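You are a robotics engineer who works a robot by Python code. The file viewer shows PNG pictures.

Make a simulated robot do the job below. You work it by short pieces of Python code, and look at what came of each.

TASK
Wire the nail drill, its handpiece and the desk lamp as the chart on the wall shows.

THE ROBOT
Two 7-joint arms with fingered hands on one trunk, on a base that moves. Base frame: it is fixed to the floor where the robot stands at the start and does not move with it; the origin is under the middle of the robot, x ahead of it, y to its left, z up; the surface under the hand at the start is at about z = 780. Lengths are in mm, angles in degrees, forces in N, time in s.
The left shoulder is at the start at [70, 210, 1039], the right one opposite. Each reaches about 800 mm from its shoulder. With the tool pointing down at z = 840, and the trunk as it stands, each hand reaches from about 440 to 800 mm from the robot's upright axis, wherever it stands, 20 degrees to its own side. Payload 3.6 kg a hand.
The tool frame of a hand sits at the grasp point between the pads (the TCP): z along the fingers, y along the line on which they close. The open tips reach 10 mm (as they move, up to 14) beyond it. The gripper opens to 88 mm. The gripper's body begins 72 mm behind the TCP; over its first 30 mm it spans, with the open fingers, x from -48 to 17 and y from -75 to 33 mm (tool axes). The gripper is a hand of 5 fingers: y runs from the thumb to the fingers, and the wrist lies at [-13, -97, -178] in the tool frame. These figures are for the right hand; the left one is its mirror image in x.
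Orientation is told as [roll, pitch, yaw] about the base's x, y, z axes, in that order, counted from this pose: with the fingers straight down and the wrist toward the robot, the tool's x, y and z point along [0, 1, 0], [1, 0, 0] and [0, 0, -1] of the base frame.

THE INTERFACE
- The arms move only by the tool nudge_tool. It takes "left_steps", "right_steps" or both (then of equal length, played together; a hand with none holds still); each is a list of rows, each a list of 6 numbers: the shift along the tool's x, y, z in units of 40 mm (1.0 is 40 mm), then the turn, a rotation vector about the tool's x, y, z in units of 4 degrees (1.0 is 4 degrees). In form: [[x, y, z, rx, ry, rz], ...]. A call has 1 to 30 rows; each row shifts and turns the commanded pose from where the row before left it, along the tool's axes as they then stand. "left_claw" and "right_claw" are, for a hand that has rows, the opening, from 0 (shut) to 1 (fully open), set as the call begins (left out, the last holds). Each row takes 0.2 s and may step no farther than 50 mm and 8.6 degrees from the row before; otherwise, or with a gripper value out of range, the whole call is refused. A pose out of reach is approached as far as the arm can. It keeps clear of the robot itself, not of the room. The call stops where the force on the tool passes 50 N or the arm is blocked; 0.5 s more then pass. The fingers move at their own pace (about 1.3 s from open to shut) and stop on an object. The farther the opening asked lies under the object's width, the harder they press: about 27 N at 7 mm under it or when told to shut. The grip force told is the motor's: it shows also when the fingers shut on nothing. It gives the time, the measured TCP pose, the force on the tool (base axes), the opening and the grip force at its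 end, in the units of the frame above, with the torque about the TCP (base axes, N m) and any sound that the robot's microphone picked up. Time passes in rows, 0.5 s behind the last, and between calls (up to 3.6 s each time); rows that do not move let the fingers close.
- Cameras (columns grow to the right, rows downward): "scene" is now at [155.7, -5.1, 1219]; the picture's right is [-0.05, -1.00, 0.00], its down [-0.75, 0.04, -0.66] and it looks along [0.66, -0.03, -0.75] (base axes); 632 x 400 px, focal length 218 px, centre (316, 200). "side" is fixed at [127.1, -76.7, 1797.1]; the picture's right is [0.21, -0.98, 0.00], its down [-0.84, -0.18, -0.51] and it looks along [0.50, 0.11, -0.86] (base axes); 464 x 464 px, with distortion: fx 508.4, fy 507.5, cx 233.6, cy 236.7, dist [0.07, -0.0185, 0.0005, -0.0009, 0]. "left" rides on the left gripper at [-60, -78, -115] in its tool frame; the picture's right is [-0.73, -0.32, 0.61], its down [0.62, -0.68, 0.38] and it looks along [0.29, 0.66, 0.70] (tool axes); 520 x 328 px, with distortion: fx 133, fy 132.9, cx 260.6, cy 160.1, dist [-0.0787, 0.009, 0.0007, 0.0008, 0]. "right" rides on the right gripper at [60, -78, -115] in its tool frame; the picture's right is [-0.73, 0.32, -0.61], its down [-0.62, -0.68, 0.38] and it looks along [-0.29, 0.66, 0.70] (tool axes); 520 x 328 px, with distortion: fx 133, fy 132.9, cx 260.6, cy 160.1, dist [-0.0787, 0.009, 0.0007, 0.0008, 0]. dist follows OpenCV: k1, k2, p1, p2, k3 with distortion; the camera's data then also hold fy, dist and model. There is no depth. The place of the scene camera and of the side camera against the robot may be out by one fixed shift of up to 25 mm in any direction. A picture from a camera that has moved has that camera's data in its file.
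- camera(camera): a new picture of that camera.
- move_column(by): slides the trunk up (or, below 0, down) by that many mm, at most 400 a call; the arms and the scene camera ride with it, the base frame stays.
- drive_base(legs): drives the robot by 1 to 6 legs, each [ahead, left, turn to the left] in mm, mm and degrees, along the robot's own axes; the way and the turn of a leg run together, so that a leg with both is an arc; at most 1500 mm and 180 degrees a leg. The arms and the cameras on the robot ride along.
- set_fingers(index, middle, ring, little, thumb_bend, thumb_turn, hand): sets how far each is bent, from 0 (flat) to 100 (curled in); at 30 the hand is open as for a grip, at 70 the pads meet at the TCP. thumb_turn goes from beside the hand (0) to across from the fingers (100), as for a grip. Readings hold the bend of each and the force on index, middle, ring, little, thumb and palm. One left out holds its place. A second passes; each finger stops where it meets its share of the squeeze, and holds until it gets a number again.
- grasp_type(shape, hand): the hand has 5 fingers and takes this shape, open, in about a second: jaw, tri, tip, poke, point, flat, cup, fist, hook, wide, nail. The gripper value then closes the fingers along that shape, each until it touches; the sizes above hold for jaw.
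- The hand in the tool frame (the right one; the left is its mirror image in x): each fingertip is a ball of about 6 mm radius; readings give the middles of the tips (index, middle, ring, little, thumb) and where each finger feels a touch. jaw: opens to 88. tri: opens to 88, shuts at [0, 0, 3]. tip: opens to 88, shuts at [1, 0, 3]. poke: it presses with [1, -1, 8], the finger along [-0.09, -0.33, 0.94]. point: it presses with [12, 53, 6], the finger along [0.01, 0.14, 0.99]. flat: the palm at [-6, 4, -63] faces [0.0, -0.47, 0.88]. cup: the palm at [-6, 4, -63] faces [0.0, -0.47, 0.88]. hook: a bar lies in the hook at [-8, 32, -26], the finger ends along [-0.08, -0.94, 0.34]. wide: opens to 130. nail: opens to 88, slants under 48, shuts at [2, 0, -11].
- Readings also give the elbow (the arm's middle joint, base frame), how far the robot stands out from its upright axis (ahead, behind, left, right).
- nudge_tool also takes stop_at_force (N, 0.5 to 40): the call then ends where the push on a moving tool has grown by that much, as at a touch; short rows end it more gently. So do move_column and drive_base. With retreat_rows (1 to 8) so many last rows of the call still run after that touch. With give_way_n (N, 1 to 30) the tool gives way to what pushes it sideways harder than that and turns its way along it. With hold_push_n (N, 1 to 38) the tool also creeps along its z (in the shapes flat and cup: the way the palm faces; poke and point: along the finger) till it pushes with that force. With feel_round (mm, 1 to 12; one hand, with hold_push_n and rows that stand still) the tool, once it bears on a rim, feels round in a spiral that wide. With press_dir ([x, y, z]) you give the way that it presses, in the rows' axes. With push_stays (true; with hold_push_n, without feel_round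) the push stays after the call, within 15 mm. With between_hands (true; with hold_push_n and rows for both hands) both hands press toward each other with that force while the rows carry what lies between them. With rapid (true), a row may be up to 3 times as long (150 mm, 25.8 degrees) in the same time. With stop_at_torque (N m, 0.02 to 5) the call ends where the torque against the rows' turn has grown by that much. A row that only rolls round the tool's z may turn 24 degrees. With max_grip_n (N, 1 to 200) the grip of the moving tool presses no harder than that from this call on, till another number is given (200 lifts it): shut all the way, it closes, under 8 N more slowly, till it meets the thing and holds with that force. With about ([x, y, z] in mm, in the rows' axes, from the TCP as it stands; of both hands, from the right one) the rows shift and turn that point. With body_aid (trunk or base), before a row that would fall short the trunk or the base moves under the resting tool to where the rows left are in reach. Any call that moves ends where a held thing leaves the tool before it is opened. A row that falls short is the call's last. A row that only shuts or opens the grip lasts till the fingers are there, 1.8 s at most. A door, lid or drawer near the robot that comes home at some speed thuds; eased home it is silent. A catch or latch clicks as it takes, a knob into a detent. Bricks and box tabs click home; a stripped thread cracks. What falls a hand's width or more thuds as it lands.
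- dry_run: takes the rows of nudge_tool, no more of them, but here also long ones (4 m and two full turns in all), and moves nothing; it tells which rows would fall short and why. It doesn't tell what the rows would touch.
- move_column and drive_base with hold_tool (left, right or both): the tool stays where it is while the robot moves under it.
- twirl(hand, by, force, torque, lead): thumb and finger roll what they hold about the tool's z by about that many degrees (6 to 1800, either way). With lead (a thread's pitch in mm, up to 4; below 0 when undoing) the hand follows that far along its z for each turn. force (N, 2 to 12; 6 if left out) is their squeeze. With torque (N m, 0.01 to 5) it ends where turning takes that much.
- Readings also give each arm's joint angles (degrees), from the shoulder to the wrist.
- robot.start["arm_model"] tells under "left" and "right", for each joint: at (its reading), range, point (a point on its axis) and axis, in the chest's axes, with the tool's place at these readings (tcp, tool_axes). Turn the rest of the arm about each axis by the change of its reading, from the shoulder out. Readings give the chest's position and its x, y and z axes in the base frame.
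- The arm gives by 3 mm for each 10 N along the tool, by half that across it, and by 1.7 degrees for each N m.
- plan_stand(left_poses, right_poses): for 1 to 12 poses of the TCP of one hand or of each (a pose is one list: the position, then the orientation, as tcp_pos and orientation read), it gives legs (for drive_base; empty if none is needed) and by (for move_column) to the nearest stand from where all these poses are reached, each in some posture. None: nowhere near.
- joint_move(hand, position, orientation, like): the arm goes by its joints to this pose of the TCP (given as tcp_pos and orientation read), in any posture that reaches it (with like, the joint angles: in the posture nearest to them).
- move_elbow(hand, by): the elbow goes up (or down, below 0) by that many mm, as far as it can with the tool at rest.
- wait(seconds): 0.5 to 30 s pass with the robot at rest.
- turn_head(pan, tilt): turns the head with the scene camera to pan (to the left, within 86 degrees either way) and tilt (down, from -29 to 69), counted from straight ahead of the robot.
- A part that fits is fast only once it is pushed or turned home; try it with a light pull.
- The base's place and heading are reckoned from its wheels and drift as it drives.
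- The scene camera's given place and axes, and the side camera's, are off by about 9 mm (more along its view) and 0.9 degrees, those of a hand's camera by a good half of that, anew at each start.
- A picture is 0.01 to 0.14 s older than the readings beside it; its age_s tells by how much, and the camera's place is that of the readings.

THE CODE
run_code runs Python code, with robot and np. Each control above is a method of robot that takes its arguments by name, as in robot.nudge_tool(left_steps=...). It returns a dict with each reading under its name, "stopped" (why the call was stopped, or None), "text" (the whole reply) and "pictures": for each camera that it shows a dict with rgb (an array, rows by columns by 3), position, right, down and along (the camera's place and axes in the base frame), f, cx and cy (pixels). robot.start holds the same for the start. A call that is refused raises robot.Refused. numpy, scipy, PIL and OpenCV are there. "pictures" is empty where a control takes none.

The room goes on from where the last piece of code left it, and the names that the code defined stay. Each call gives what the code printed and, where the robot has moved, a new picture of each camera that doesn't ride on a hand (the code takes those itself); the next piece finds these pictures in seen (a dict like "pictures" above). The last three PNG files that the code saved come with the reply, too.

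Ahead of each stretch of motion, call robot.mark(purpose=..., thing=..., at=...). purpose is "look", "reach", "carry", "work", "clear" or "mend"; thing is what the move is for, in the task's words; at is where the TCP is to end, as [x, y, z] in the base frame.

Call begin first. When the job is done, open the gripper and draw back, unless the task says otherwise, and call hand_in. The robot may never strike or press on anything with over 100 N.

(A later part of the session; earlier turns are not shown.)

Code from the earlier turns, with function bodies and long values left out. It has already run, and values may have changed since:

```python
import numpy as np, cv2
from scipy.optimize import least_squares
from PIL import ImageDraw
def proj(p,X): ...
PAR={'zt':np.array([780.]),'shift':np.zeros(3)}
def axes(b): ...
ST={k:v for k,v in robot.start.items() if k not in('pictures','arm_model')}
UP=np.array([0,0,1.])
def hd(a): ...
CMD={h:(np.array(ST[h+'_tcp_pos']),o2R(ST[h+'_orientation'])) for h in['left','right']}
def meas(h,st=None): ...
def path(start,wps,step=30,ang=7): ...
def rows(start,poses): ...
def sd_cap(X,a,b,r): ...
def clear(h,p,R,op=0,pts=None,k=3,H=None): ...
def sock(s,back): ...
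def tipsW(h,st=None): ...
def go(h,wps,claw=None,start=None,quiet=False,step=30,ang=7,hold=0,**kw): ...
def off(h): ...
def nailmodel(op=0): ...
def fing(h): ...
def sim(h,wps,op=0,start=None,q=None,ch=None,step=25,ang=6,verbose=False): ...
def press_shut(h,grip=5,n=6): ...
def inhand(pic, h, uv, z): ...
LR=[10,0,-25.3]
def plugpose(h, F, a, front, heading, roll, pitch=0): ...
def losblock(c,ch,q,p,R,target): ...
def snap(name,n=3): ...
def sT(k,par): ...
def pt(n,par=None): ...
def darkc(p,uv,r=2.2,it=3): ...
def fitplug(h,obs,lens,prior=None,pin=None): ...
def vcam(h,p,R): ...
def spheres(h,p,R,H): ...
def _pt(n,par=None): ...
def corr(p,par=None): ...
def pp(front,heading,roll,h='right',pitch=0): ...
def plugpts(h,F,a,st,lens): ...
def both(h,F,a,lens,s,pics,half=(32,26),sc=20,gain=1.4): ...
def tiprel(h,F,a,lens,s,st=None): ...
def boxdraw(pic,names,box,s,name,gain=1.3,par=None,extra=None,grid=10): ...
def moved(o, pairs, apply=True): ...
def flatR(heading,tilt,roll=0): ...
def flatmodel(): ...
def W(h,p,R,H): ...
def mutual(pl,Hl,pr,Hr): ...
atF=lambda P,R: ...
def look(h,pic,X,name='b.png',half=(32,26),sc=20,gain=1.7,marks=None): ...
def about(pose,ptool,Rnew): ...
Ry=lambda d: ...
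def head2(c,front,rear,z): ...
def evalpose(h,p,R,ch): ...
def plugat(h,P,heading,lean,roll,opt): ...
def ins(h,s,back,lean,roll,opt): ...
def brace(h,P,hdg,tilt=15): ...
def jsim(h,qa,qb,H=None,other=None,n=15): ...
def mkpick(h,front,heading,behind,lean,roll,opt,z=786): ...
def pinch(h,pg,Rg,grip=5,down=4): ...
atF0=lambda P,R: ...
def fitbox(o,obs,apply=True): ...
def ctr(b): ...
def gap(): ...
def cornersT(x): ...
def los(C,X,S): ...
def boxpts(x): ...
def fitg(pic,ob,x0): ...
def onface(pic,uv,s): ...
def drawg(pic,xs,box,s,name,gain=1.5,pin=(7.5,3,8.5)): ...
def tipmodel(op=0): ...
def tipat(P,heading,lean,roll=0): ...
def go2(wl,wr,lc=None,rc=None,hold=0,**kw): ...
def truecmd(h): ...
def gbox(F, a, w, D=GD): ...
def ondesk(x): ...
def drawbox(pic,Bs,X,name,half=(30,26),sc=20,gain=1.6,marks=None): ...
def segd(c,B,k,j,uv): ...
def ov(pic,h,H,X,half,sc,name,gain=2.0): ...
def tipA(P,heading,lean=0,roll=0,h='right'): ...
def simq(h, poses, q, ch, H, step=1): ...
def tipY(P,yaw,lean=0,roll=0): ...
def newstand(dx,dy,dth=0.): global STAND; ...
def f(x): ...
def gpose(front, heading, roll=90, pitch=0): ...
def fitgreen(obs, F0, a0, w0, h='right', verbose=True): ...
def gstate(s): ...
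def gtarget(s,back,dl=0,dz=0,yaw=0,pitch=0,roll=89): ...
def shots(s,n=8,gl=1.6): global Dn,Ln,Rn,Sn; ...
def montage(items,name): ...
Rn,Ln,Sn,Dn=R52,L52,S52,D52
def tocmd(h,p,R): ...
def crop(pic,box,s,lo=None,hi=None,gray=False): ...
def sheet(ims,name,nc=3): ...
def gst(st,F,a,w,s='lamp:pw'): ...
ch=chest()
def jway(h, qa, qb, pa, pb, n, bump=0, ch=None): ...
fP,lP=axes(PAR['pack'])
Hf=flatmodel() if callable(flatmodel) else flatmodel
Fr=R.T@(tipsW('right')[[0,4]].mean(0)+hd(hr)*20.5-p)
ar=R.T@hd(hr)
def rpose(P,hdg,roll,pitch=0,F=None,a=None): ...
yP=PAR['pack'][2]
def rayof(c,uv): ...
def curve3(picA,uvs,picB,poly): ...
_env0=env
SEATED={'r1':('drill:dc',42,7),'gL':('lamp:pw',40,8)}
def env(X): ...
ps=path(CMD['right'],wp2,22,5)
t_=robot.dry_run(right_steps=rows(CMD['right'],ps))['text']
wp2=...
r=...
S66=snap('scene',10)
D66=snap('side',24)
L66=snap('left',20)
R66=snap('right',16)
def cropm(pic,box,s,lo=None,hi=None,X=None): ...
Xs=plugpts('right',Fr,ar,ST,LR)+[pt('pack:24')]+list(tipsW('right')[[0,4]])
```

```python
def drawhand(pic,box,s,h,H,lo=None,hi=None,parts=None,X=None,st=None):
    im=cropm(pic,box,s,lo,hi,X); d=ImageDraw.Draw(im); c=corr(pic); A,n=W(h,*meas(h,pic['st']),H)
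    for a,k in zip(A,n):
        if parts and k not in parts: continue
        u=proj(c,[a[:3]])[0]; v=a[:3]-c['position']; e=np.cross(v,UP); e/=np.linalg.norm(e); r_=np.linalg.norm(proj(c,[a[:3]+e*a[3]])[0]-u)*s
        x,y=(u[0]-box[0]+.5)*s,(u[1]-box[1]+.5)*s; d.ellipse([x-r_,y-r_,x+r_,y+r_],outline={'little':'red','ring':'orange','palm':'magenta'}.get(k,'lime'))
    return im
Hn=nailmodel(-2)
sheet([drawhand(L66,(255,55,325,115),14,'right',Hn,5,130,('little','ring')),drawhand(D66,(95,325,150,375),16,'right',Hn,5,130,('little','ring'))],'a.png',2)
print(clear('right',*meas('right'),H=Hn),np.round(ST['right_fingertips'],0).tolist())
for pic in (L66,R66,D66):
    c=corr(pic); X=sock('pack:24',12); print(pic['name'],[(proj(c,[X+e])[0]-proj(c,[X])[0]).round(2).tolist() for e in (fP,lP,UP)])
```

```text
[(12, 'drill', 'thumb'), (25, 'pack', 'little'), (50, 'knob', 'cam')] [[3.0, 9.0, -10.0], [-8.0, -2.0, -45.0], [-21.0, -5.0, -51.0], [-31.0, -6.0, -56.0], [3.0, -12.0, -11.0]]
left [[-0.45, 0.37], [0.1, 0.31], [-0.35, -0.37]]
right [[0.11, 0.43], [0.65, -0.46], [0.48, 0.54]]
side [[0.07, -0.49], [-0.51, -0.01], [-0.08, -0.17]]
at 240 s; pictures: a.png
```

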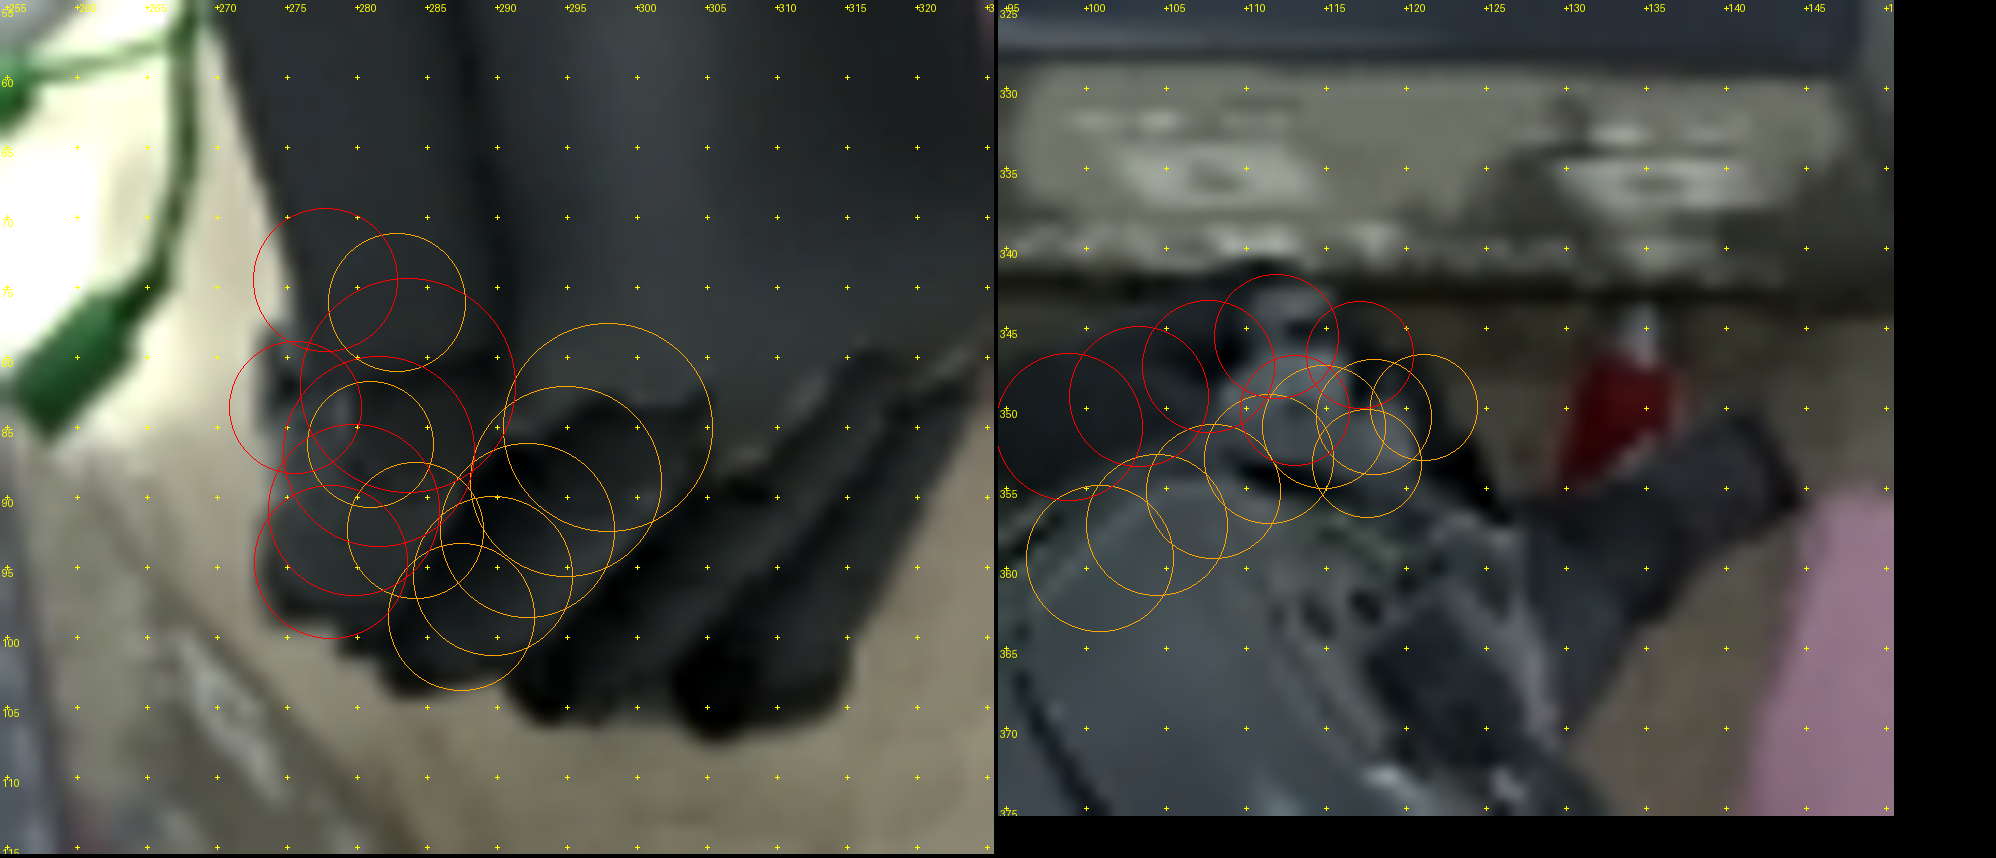

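```python
Fr=Fr-ar*4.3
Xs=plugpts('right',Fr,ar,ST,LR); print(tiprel('right',Fr,ar,LR,'pack:24'),proj(corr(D66),Xs).round(1).tolist())
for back,roll,pitch in ((15,27,0),(15,24,0),(5,27,0),(0,40,8),(0,45,11),(-3,45,11)):
    p_,R_=rpose(sock('pack:24',back),yP,roll,pitch); sc,d=evalpose('right',p_,R_,ch); print(back,roll,pitch,sc.round()[1].tolist(),clear('right',p_,R_,H=Hn))
p_,R_=rpose(sock('pack:24',15)+UP*0.5+lP*0.5,yP,26)
robot.mark(purpose='carry',thing='red plug to the power pack 24 V socket',at=p_.round(1).tolist())
r=go('right',[tocmd('right',p_,R_)+(3,3)],hold=1,stop_at_force=3); print(tiprel('right',Fr,ar,LR,'pack:24'))
R67=snap('right',12); L67=snap('left',20); D67=snap('side',20); S67=snap('scene',12)
def Xr(): return plugpts('right',Fr,ar,ST,LR)+[pt('pack:24')]
sheet([cropm(L67,(262,88,288,114),34,10,140,Xr()),cropm(D67,(122,329,148,355),34,5,120,Xr())],'a.png',2)
sheet([cropm(R67,(248,165,280,208),20,5,110,Xr()),cropm(S67,(330,244,356,270),32,5,160,Xr())],'b.png',2)
```

```text
[-15.8   2.4   0.9] [[133.7, 343.6], [133.1, 348.6], [131.4, 361.4]]
15 27 0 [1.0, 29.0] [(8, 'drill', 'thumb'), (14, 'pack', 'little'), (30, 'knob', 'cam')]
15 24 0 [2.0, 30.0] [(6, 'drill', 'thumb'), (14, 'pack', 'little'), (25, 'knob', 'cam')]
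5 27 0 [3.0, 30.0] [(4, 'pack', 'little'), (12, 'drill', 'thumb'), (26, 'knob', 'cam')]
0 40 8 [0.0, 16.0] [(2, 'pack', 'little'), (6, 'drill', 'cam'), (43, 'knob', 'cam')]
0 45 11 [4.0, 13.0] [(1, 'drill', 'cam'), (3, 'pack', 'little'), (48, 'r1', 'cam')]
-3 45 11 [3.0, 13.0] [(0, 'pack', 'little'), (1, 'drill', 'cam'), (49, 'r1', 'cam')]
t 242.8 stopped: None
  right [417.1, 172.0, 812.4] [-39.7, 26.3, 100.5] F [-0.3, 0.2, -0.5] T [-0.02, 0.03, 0.02] open 8.2 grip 2.9 q [3.0, 23.0, -34.0, 114.0, 13.0, -68.0, -70.0]
  > right joints allow a turn about the tool's z of: [60.0, -120.0]
[-3.   0.4 -0.7]
at 243 s; pictures: scene, side, a.png, b.png
```

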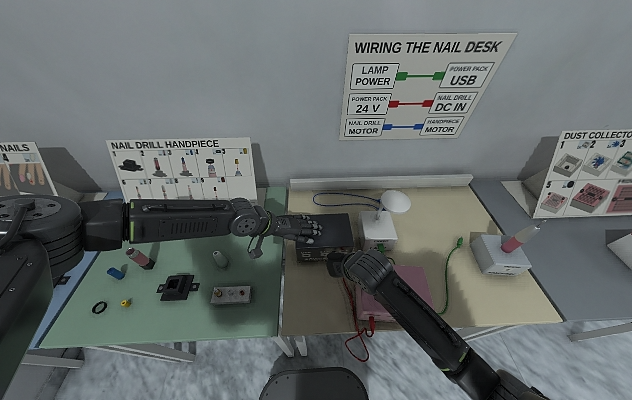

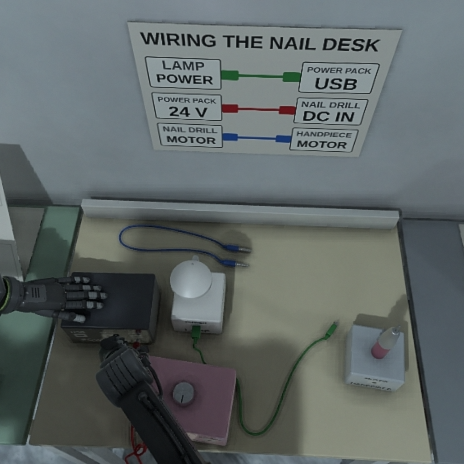

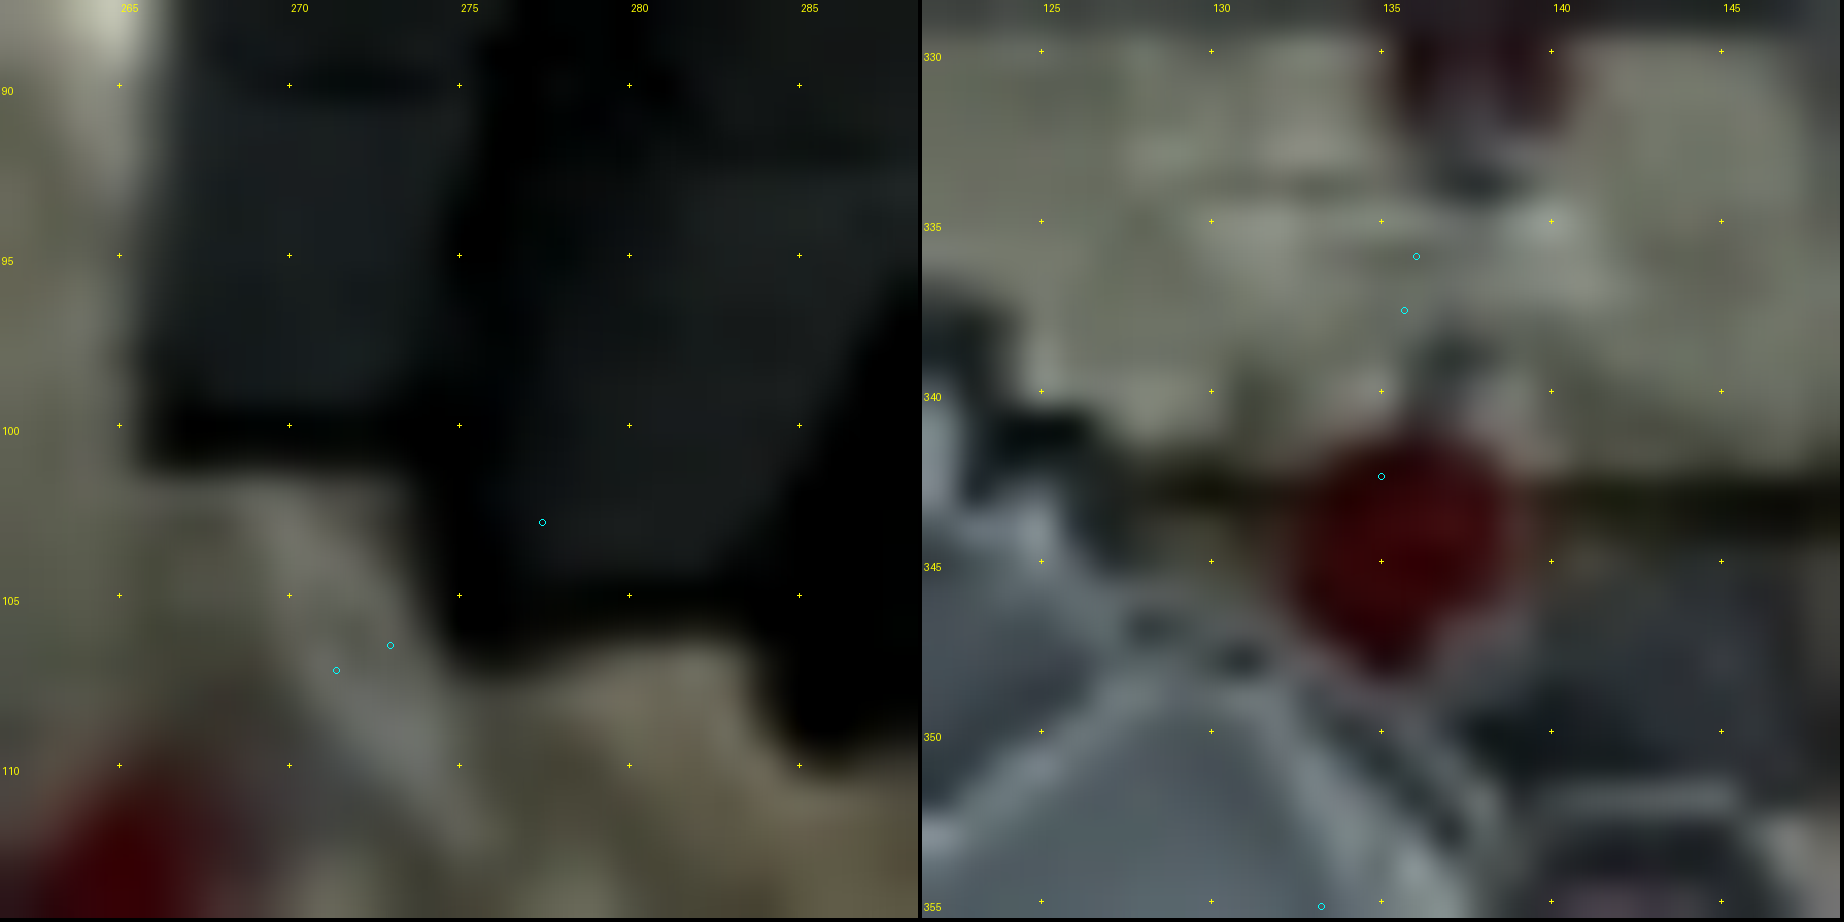

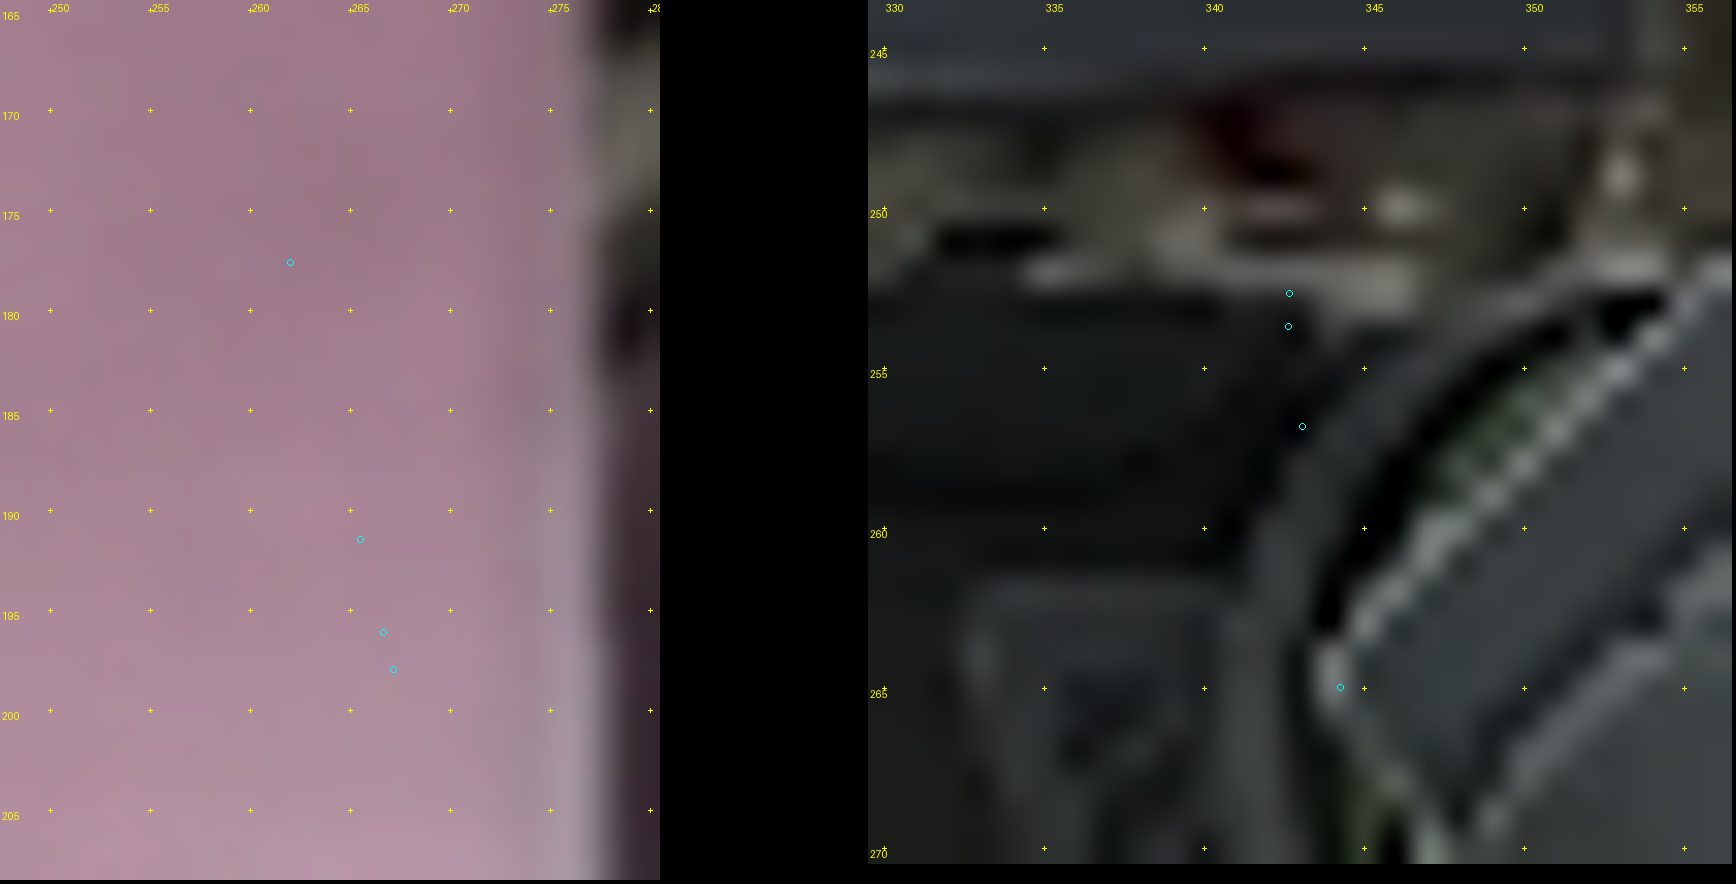

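```python
def mirror(X,o='pack'):
    f,l=axes(PAR[o]); X=np.array(X); return X-2*np.outer((X-np.r_[PAR[o][:2],0])@f,f)
L67=snap('left',40); D67=snap('side',40); S67=snap('scene',30)
Xp=plugpts('right',Fr,ar,ST,LR); Xa=list(Xp)+list(mirror(Xp))+[pt('pack:24')]
for pic in (L67,D67,S67): print(pic['name'],proj(corr(pic),Xa).round(1).tolist())
sheet([cropm(L67,(256,96,282,124),34,25,95,Xa),cropm(D67,(126,325,148,351),36,15,105,Xa)],'a.png',2)
sheet([cropm(L66,(256,96,282,124),34,25,115,[pt('pack:24')]),cropm(S67,(334,243,352,257),40,15,110,Xa)],'b.png',2)
```

```text
left [[273.0, 106.5], [277.5, 102.9], [289.6, 93.1], [268.5, 110.2], [264.4, 113.6], [254.6, 121.8], [271.4, 107.2]]
side [[135.7, 337.6], [135.0, 342.5], [133.2, 355.1], [136.4, 332.6], [137.0, 327.8], [138.4, 315.9], [136.0, 336.1]]
scene [[342.6, 253.7], [343.1, 256.8], [344.3, 265.0], [342.2, 250.5], [341.7, 247.6], [340.6, 240.3], [342.7, 252.7]]
at 243 s; pictures: a.png, b.png
```

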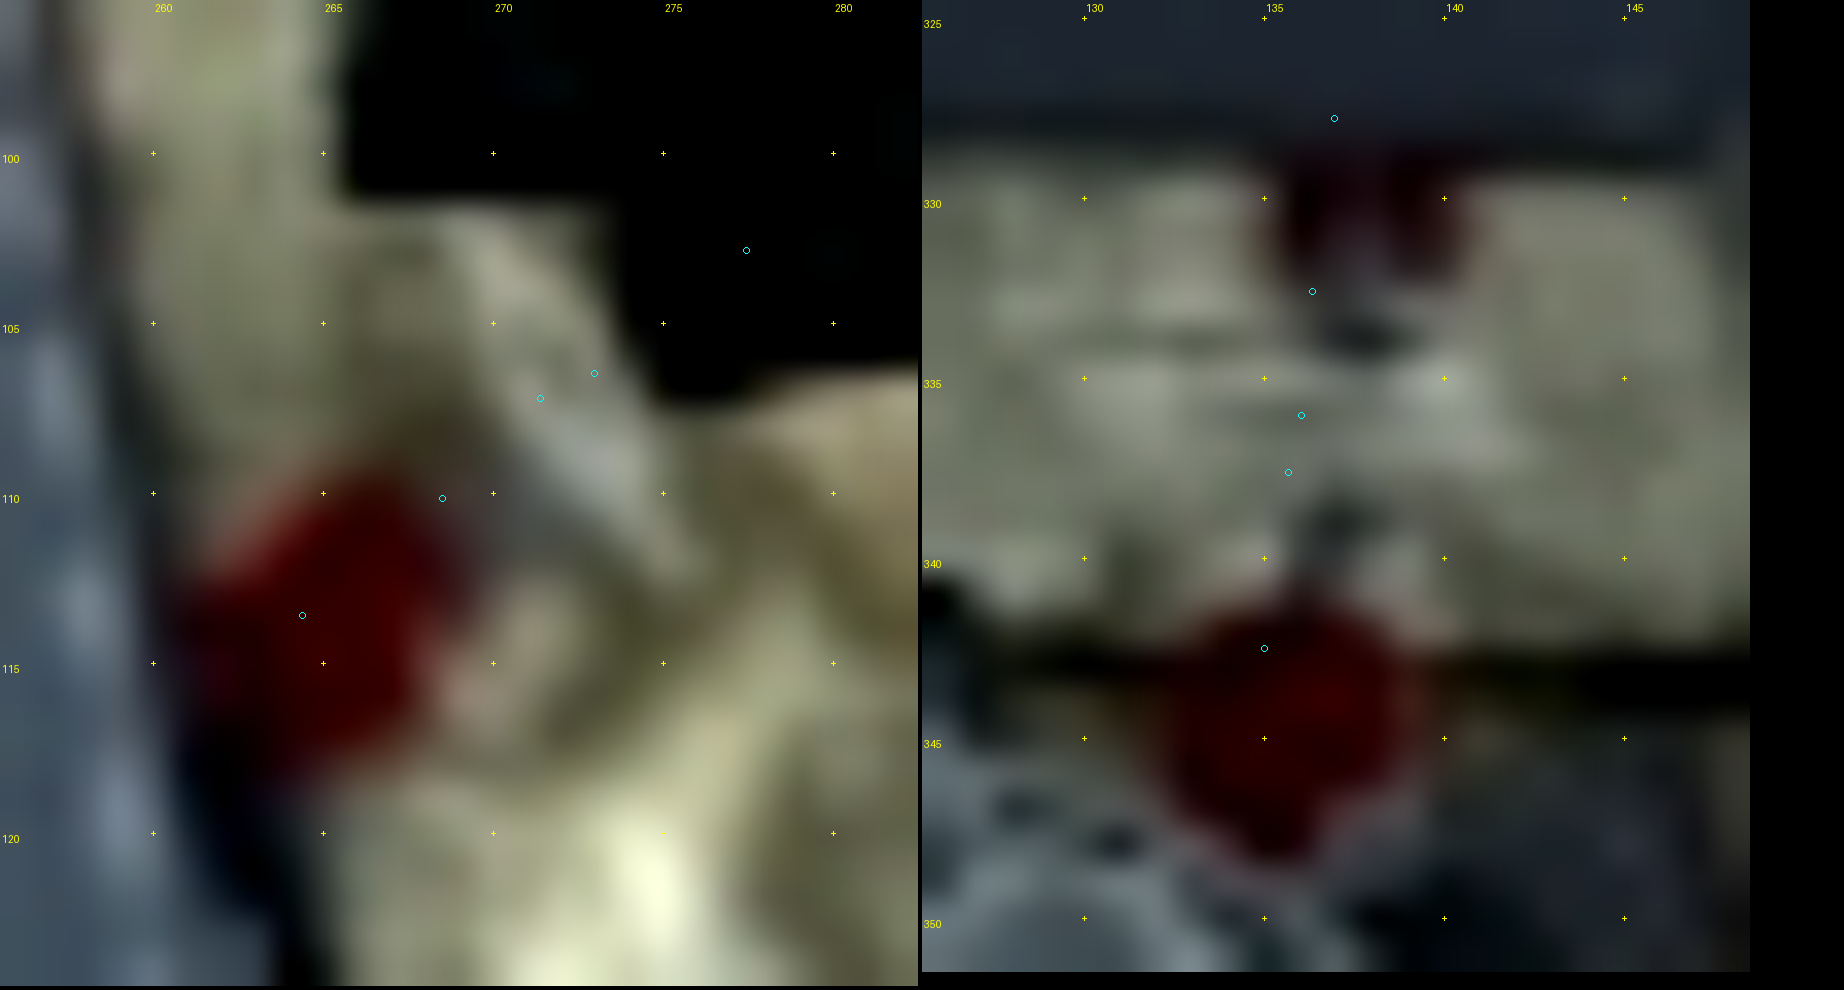

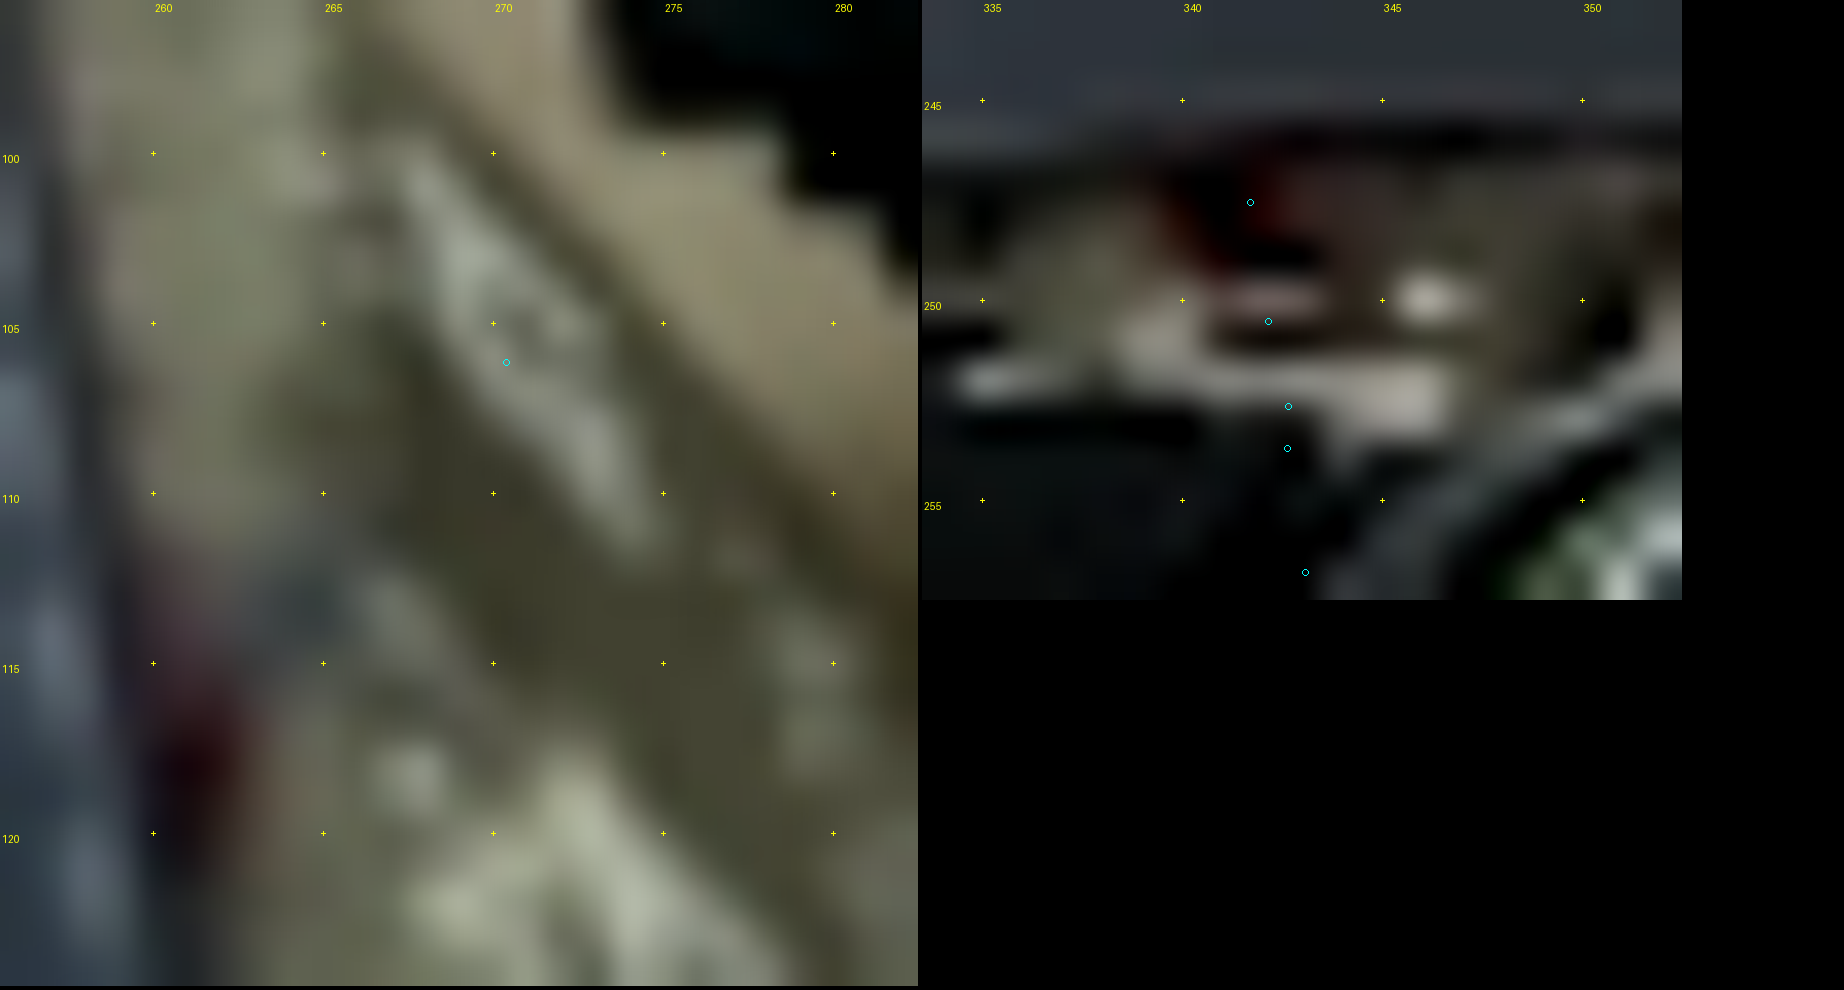

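```python
def fitround(obs,F0,a0,sockname,lens,pin=None,sig_pin=1.0):
    # obs: (pic, socket uv or None, [(len along axis or ('ax',l0,l1), mirrored, uv, sigma)])
    o=sockname.split(':')[0]; e1=np.array([0,1.,0])-a0*a0[1]; e1/=np.linalg.norm(e1); e2=np.cross(a0,e1)
    def mk(x): a=a0+e1*np.radians(x[3])+e2*np.radians(x[4]); return F0+x[:3],a/np.linalg.norm(a)
    def f(x):
        F,a=mk(x); r=[x[:3]/6,x[3:5]/15,x[5:8]/2.0,[x[8]/1.5]]
        t=(pin-F)@a; r.append((F+a*t-pin)/sig_pin)
        for pic,su,items in obs:
            c=corr(pic); p,R=meas('right',pic['st']); own=pic['name']=='right'
            sh=np.array(su)-proj(c,[pt(sockname)])[0] if (su is not None and not own) else (np.array(su) if su is not None else np.zeros(2))
            def P(l,m):
                X=p+R@(F+a*l)+(0 if own else x[5:8])
                if m: X=mirror([X],o)[0]+2*(x[8]-PAR['sockoff'][0]*0.5)*axes(PAR[o])[0]
                return proj(c,[X])[0]+sh
            for l,m,uv,sg in items:
                if isinstance(l,tuple):
                    A,B=P(l[0],m),P(l[1],m); d=(B-A)/np.linalg.norm(B-A); r.append([((np.array(uv)-A)@[d[1],-d[0]])/sg])
                else: r.append((P(l,m)-uv)/sg)
        return np.concatenate([np.ravel(v) for v in r])
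    s=least_squares(f,np.zeros(9)); F,a=mk(s.x); sd=np.sqrt(np.diag(np.linalg.pinv(s.jac.T@s.jac)))
    print('dF',s.x[:3].round(1),'rot',s.x[3:5].round(1),'+-',sd[3:5].round(1),'armoff',s.x[5:8].round(1),'mir',s.x[8].round(1),'res',s.fun[12:].round(1).tolist()); return F,a,s.x[5:8]
def rstate(s,F,a,dW,lens,st=None):
    p,R=meas('right',st); f,l=axes(PAR[s.split(':')[0]]); M=np.array([f,l,UP]); A=M@R@a
    print('tip (in,left,up)',(M@(p+dW+R@(F+a*lens[0])-pt(s))).round(1),'front',(M@(p+dW+R@F-pt(s))).round(1),'yaw,pitch',np.degrees([np.arctan2(A[1],A[0]),np.arcsin(A[2])]).round(1),'F',(M@(ST if st is None else st)['right_contact_force']).round(1))
pinR=np.array([2.9,-1.8,-10.4])
obs=[(D66,(135.3,336.0),[(10,0,(134.7,343.7),0.6),(0,0,(134.1,347.7),0.4),((0,-20),0,(133.0,351.5),0.4)]),
     (D67,(135.3,336.0),[((10,0),0,(137.0,339.0),0.3),(0,0,(136.2,342.2),0.4),((0,-20),0,(135.5,345.0),0.4),(0,1,(137.8,331.5),0.4),((10,0),1,(137.7,333.7),0.4)]),
     (L67,(271.8,105.9),[(0,1,(268.4,112.0),0.7),((0,-20),1,(267.15,113.05),0.4),((0,-20),1,(262.65,115.75),0.5),((10,0),1,(270.3,110.2),0.5)]),
     (L66,(270.7,105.0),[(10,0,(279.3,99.8),0.8),((10,0),1,(264.6,113.3),0.6),((0,-20),1,(261,118),1.0)]),
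     (R66,(0.3,0.0),[(-25.3,0,(262.2,176.8),0.5),(-35,0,(262.2,170.3),1.0),((0,-20),0,(264.8,190),0.6)])]
F2,a2,dW=fitround(obs,Fr,ar,'pack:24',LR,pinR); rstate('pack:24',F2,a2,dW,LR); rstate('pack:24',F2,a2,dW,LR,D66['st'])
print('lean',np.degrees(np.arctan2(a2[2],-a2[0])).round(1),'pinch behind front',((F2-pinR)@a2).round(1))
```

```text
dF [ 0.1 -0.1  2.2] rot [-2.8 -4. ] +- [2.2 1.8] armoff [ 1.1 -1.3 -3.8] mir -0.5 res [1.0, -0.5, 0.4, 1.5, -1.3, 0.7, -0.4, 0.3, 0.2, -0.8, -0.7, -0.8, 0.3, -0.7, 0.6, -1.1, 0.1, -1.4, 2.0, 1.0, 1.8, 0.6, 0.1, -0.4, 0.1, -1.2]
tip (in,left,up) [-0.9 -2.7 -6.5] front [-10.9  -1.9  -6.1] yaw,pitch [-4.7 -2.4] F [-0.3  0.3 -0.5]
tip (in,left,up) [-13.6  -1.   -4.6] front [-23.6  -0.2  -4.3] yaw,pitch [-4.4 -1.6] F [0.2 0.7 0.2]
lean 43.8 pinch behind front 17.6
at 243 s; pictures: none, as the robot has not moved
```

```python
Fr,ar=F2,a2
def rtarget(s,back,dl=0,dz=0,yaw=0,pitch=0,roll=36,lens=LR):
    f,l=axes(PAR[s.split(':')[0]]); y=PAR[s.split(':')[0]][2]+yaw; A=hd(y)*np.cos(np.radians(pitch))+UP*np.sin(np.radians(pitch))
    return rpose(sock(s,back)+l*dl+UP*dz-A*lens[0]-dW,y,roll,pitch)
for back,roll,pitch in ((3,36,0),(3,40,0),(-10,36,0),(-10,40,0),(-12,40,0),(-10,42,4),(-12,44,6)):
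    p_,R_=rtarget('pack:24',back,roll=roll,pitch=pitch); sc,d=evalpose('right',p_,R_,ch); print(back,roll,pitch,sc.round()[1].tolist(),clear('right',p_+dW,R_,H=Hn))
p_,R_=rtarget('pack:24',3.5,dz=-0.8,yaw=-1,pitch=-0.5,roll=38)
robot.mark(purpose='carry',thing='red plug to the power pack 24 V socket',at=p_.round(1).tolist())
pc_,Rc_=tocmd('right',p_,R_)
r=go('right',[(pc_,Rc_,2,3)],hold=1,stop_at_force=3); rstate('pack:24',Fr,ar,dW,LR)
def rshots(s,boxL,boxD,n=24,lens=LR):
    global Rn,Ln,Dn,Sn
    Rn,Ln,Dn,Sn=snap('right',10),snap('left',n),snap('side',n),snap('scene',12)
    Xp=np.array(plugpts('right',Fr,ar,ST,lens))+dW; Xa=list(Xp)+list(mirror(Xp,s.split(':')[0])[:2])+[pt(s)]
    for pic in (Ln,Dn): print(pic['name'],proj(corr(pic),Xa).round(1).tolist())
    sheet([cropm(Ln,boxL,34,25,105,Xa),cropm(Dn,boxD,34,15,110,Xa)],'a.png',2)
    u=proj(corr(Rn),[Xp[1]-dW])[0].astype(int); cropm(Rn,(u[0]-18,u[1]-28,u[0]+18,u[1]+14),18,5,120,list(Xp-dW)+list(tipsW('right')[[0,4]])).save('b.png')
rshots('pack:24',(256,96,282,122),(124,326,148,352)); R68,L68,D68,S68=Rn,Ln,Dn,Sn
```

```text
3 36 0 [4.0, 20.0] [(15, 'drill', 'thumb'), (17, 'pack', 'little'), (38, 'knob', 'cam')]
3 40 0 [5.0, 18.0] [(17, 'drill', 'thumb'), (17, 'pack', 'little'), (44, 'knob', 'cam')]
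-10 36 0 [4.0, 22.0] [(4, 'pack', 'little'), (20, 'drill', 'thumb'), (34, 'knob', 'cam')]
-10 40 0 [6.0, 20.0] [(4, 'pack', 'little'), (23, 'drill', 'thumb'), (41, 'knob', 'cam')]
-12 40 0 [6.0, 20.0] [(2, 'pack', 'little'), (24, 'drill', 'thumb'), (40, 'knob', 'cam')]
-10 42 4 [3.0, 16.0] [(5, 'pack', 'little'), (17, 'drill', 'cam'), (41, 'knob', 'cam')]
-12 44 6 [3.0, 13.0] [(4, 'pack', 'little'), (13, 'drill', 'cam'), (43, 'knob', 'cam')]
t 244.8 stopped: None
  right [413.8, 170.4, 818.4] [-40.4, 40.8, 104.3] F [-0.2, -0.2, -0.9] T [0.01, 0.03, -0.01] open 8.2 grip 2.6 q [7.0, 21.0, -42.0, 113.0, 2.0, -78.0, -73.0]
  > right joints allow a turn about the tool's z of: [70.0, 0.0]
tip (in,left,up) [-4.6 -0.9 -0.4] front [-14.6  -0.8  -0.3] yaw,pitch [-0.8 -0.6] F [-0.2 -0.2 -0.9]
left [[273.4, 105.3], [277.8, 101.6], [289.9, 91.8], [267.5, 110.1], [263.4, 113.4], [271.3, 107.1]]
side [[136.2, 338.4], [135.5, 343.2], [133.6, 355.8], [137.1, 331.8], [137.6, 327.0], [136.0, 336.1]]
at 245 s; pictures: scene, side, a.png, b.png
```

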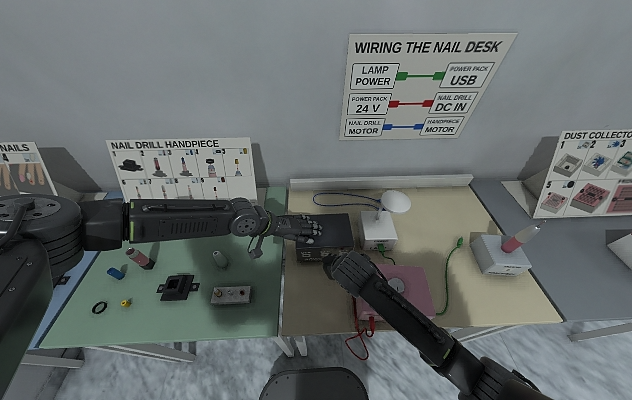

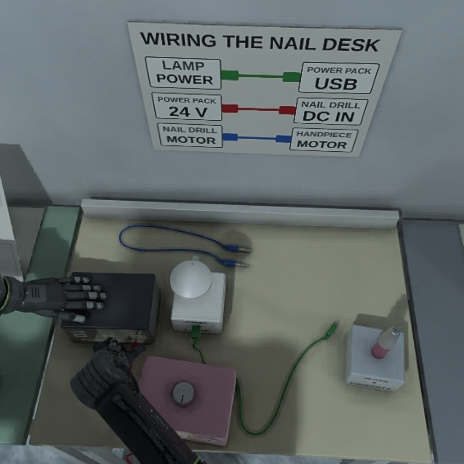

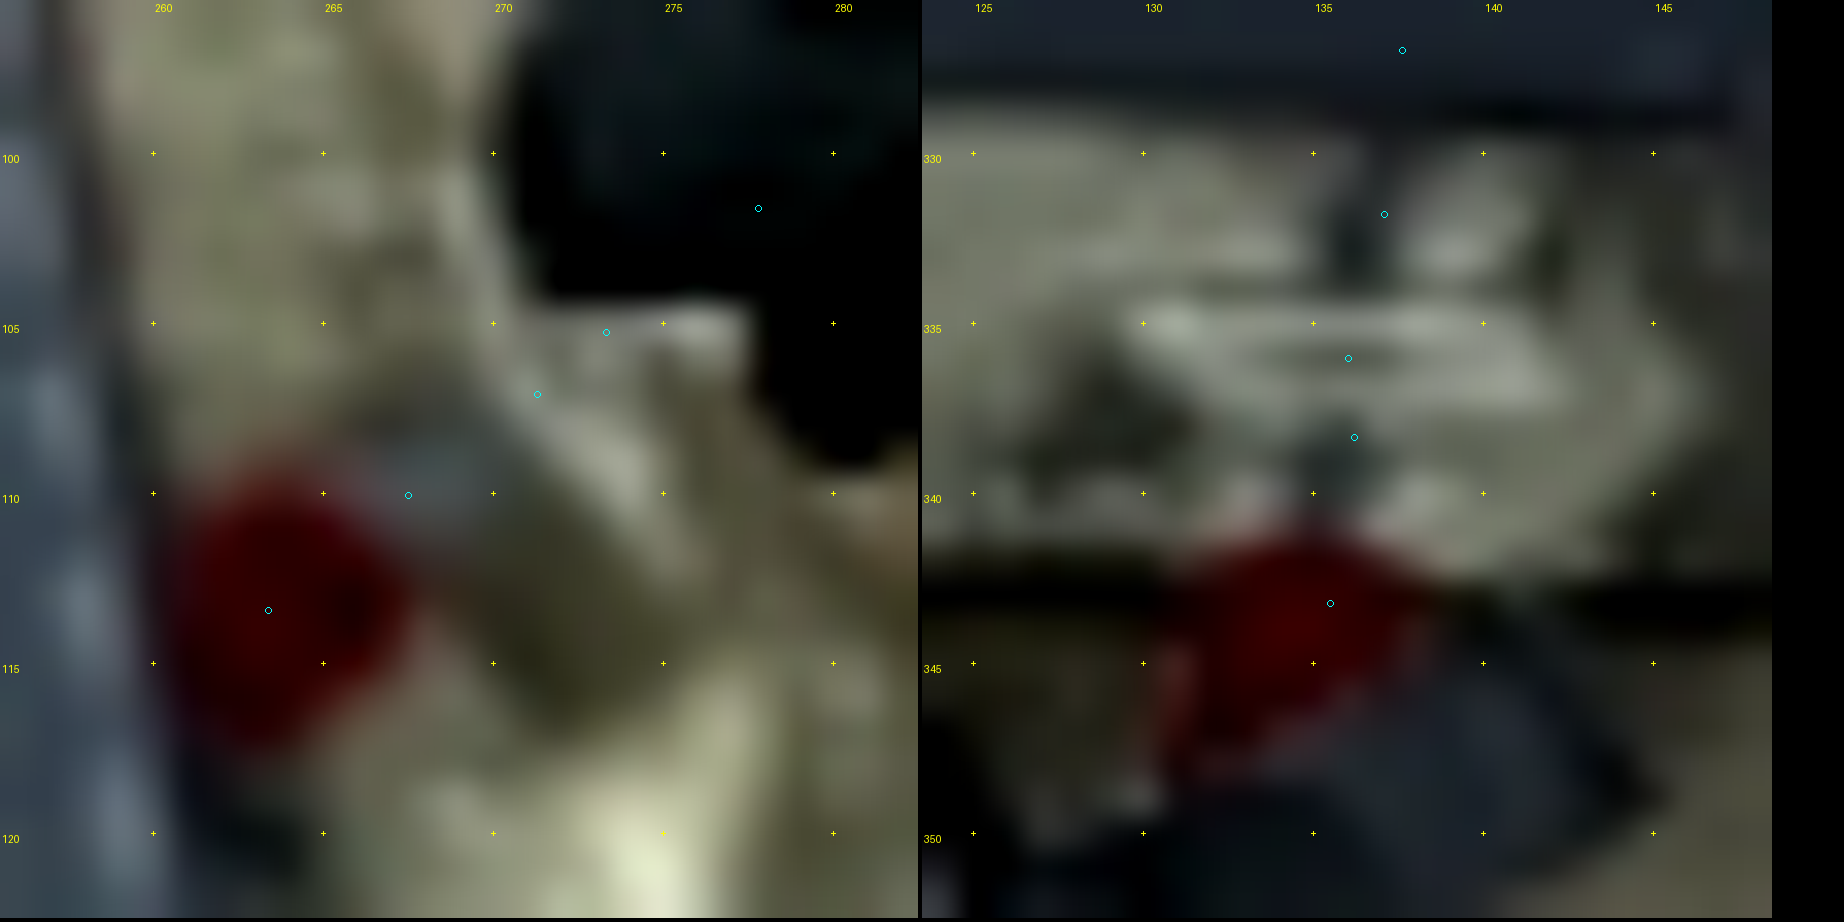

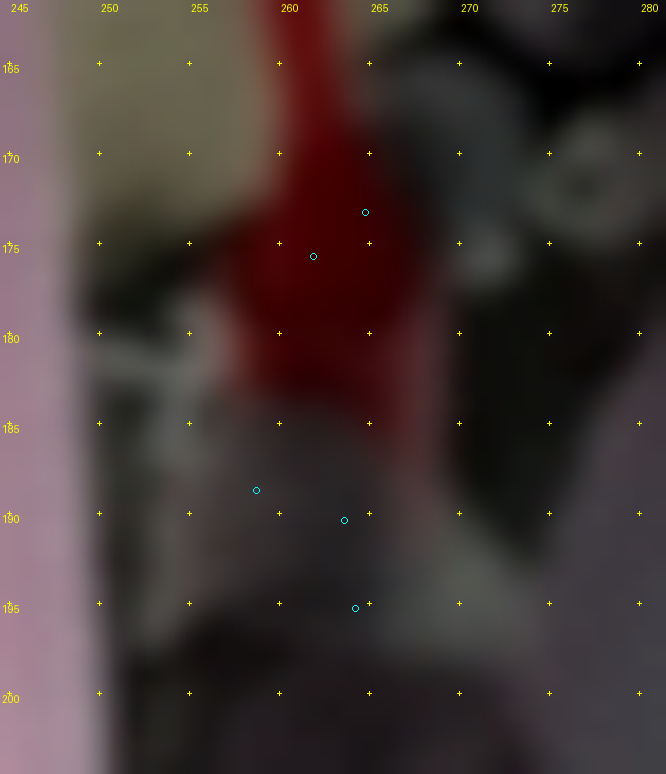

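```python
p,R=CMD['right']
robot.mark(purpose='work',thing='red plug into the power pack 24 V socket',at=(meas('right')[0]+fP*13).round(1).tolist())
r=go('right',[(p+fP*1.5+lP*0.5,R,1.2,2),(p+fP*11+lP*0.6,R,1.2,2)],stop_at_force=2.0); rstate('pack:24',Fr,ar,dW,LR); fing('right')
rshots('pack:24',(256,96,282,122),(124,326,148,352)); R69,L69,D69,S69=Rn,Ln,Dn,Sn
```

```text
t 247.1 stopped: stopped in row 9 (right hand): the force on the tool changed by as much as was asked; the commanded pose now lies on the row's line, as far along as the tool got
  right [420.8, 173.7, 818.8] [-40.5, 40.9, 104.3] F [-2.1, -1.1, 0.5] T [0.05, -0.01, 0.03] open 8.6 grip 3.4 q [8.0, 20.0, -42.0, 112.0, 2.0, -78.0, -73.0]
  > right joints allow a turn about the tool's z of: [70.0, 0.0]
  > stopped in row 9 (right hand): the force on the tool changed by as much as was asked; the commanded pose now lies on the row's line, as far along as the tool got
tip (in,left,up) [2.9 1.1 0.1] front [-7.1  1.2  0.2] yaw,pitch [-0.8 -0.5] F [-2.3 -0.7  0.5]
  tips [[2.9, 9.1, -9.9], [2.4, -12.7, -12.2]] ff [3.0, 0.0, 0.0, 0.1, 3.6, 0.0] touch [[3.7, 4.8, -11.1], None, None, None, [0.8, -8.3, -9.9]]
left [[270.3, 108.6], [274.6, 105.0], [286.5, 95.3], [270.9, 108.1], [266.6, 111.5], [271.4, 107.2]]
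side [[135.7, 334.6], [135.0, 339.5], [133.1, 352.0], [135.6, 335.3], [136.1, 330.5], [136.0, 336.1]]
at 247 s; pictures: scene, side, a.png, b.png
```

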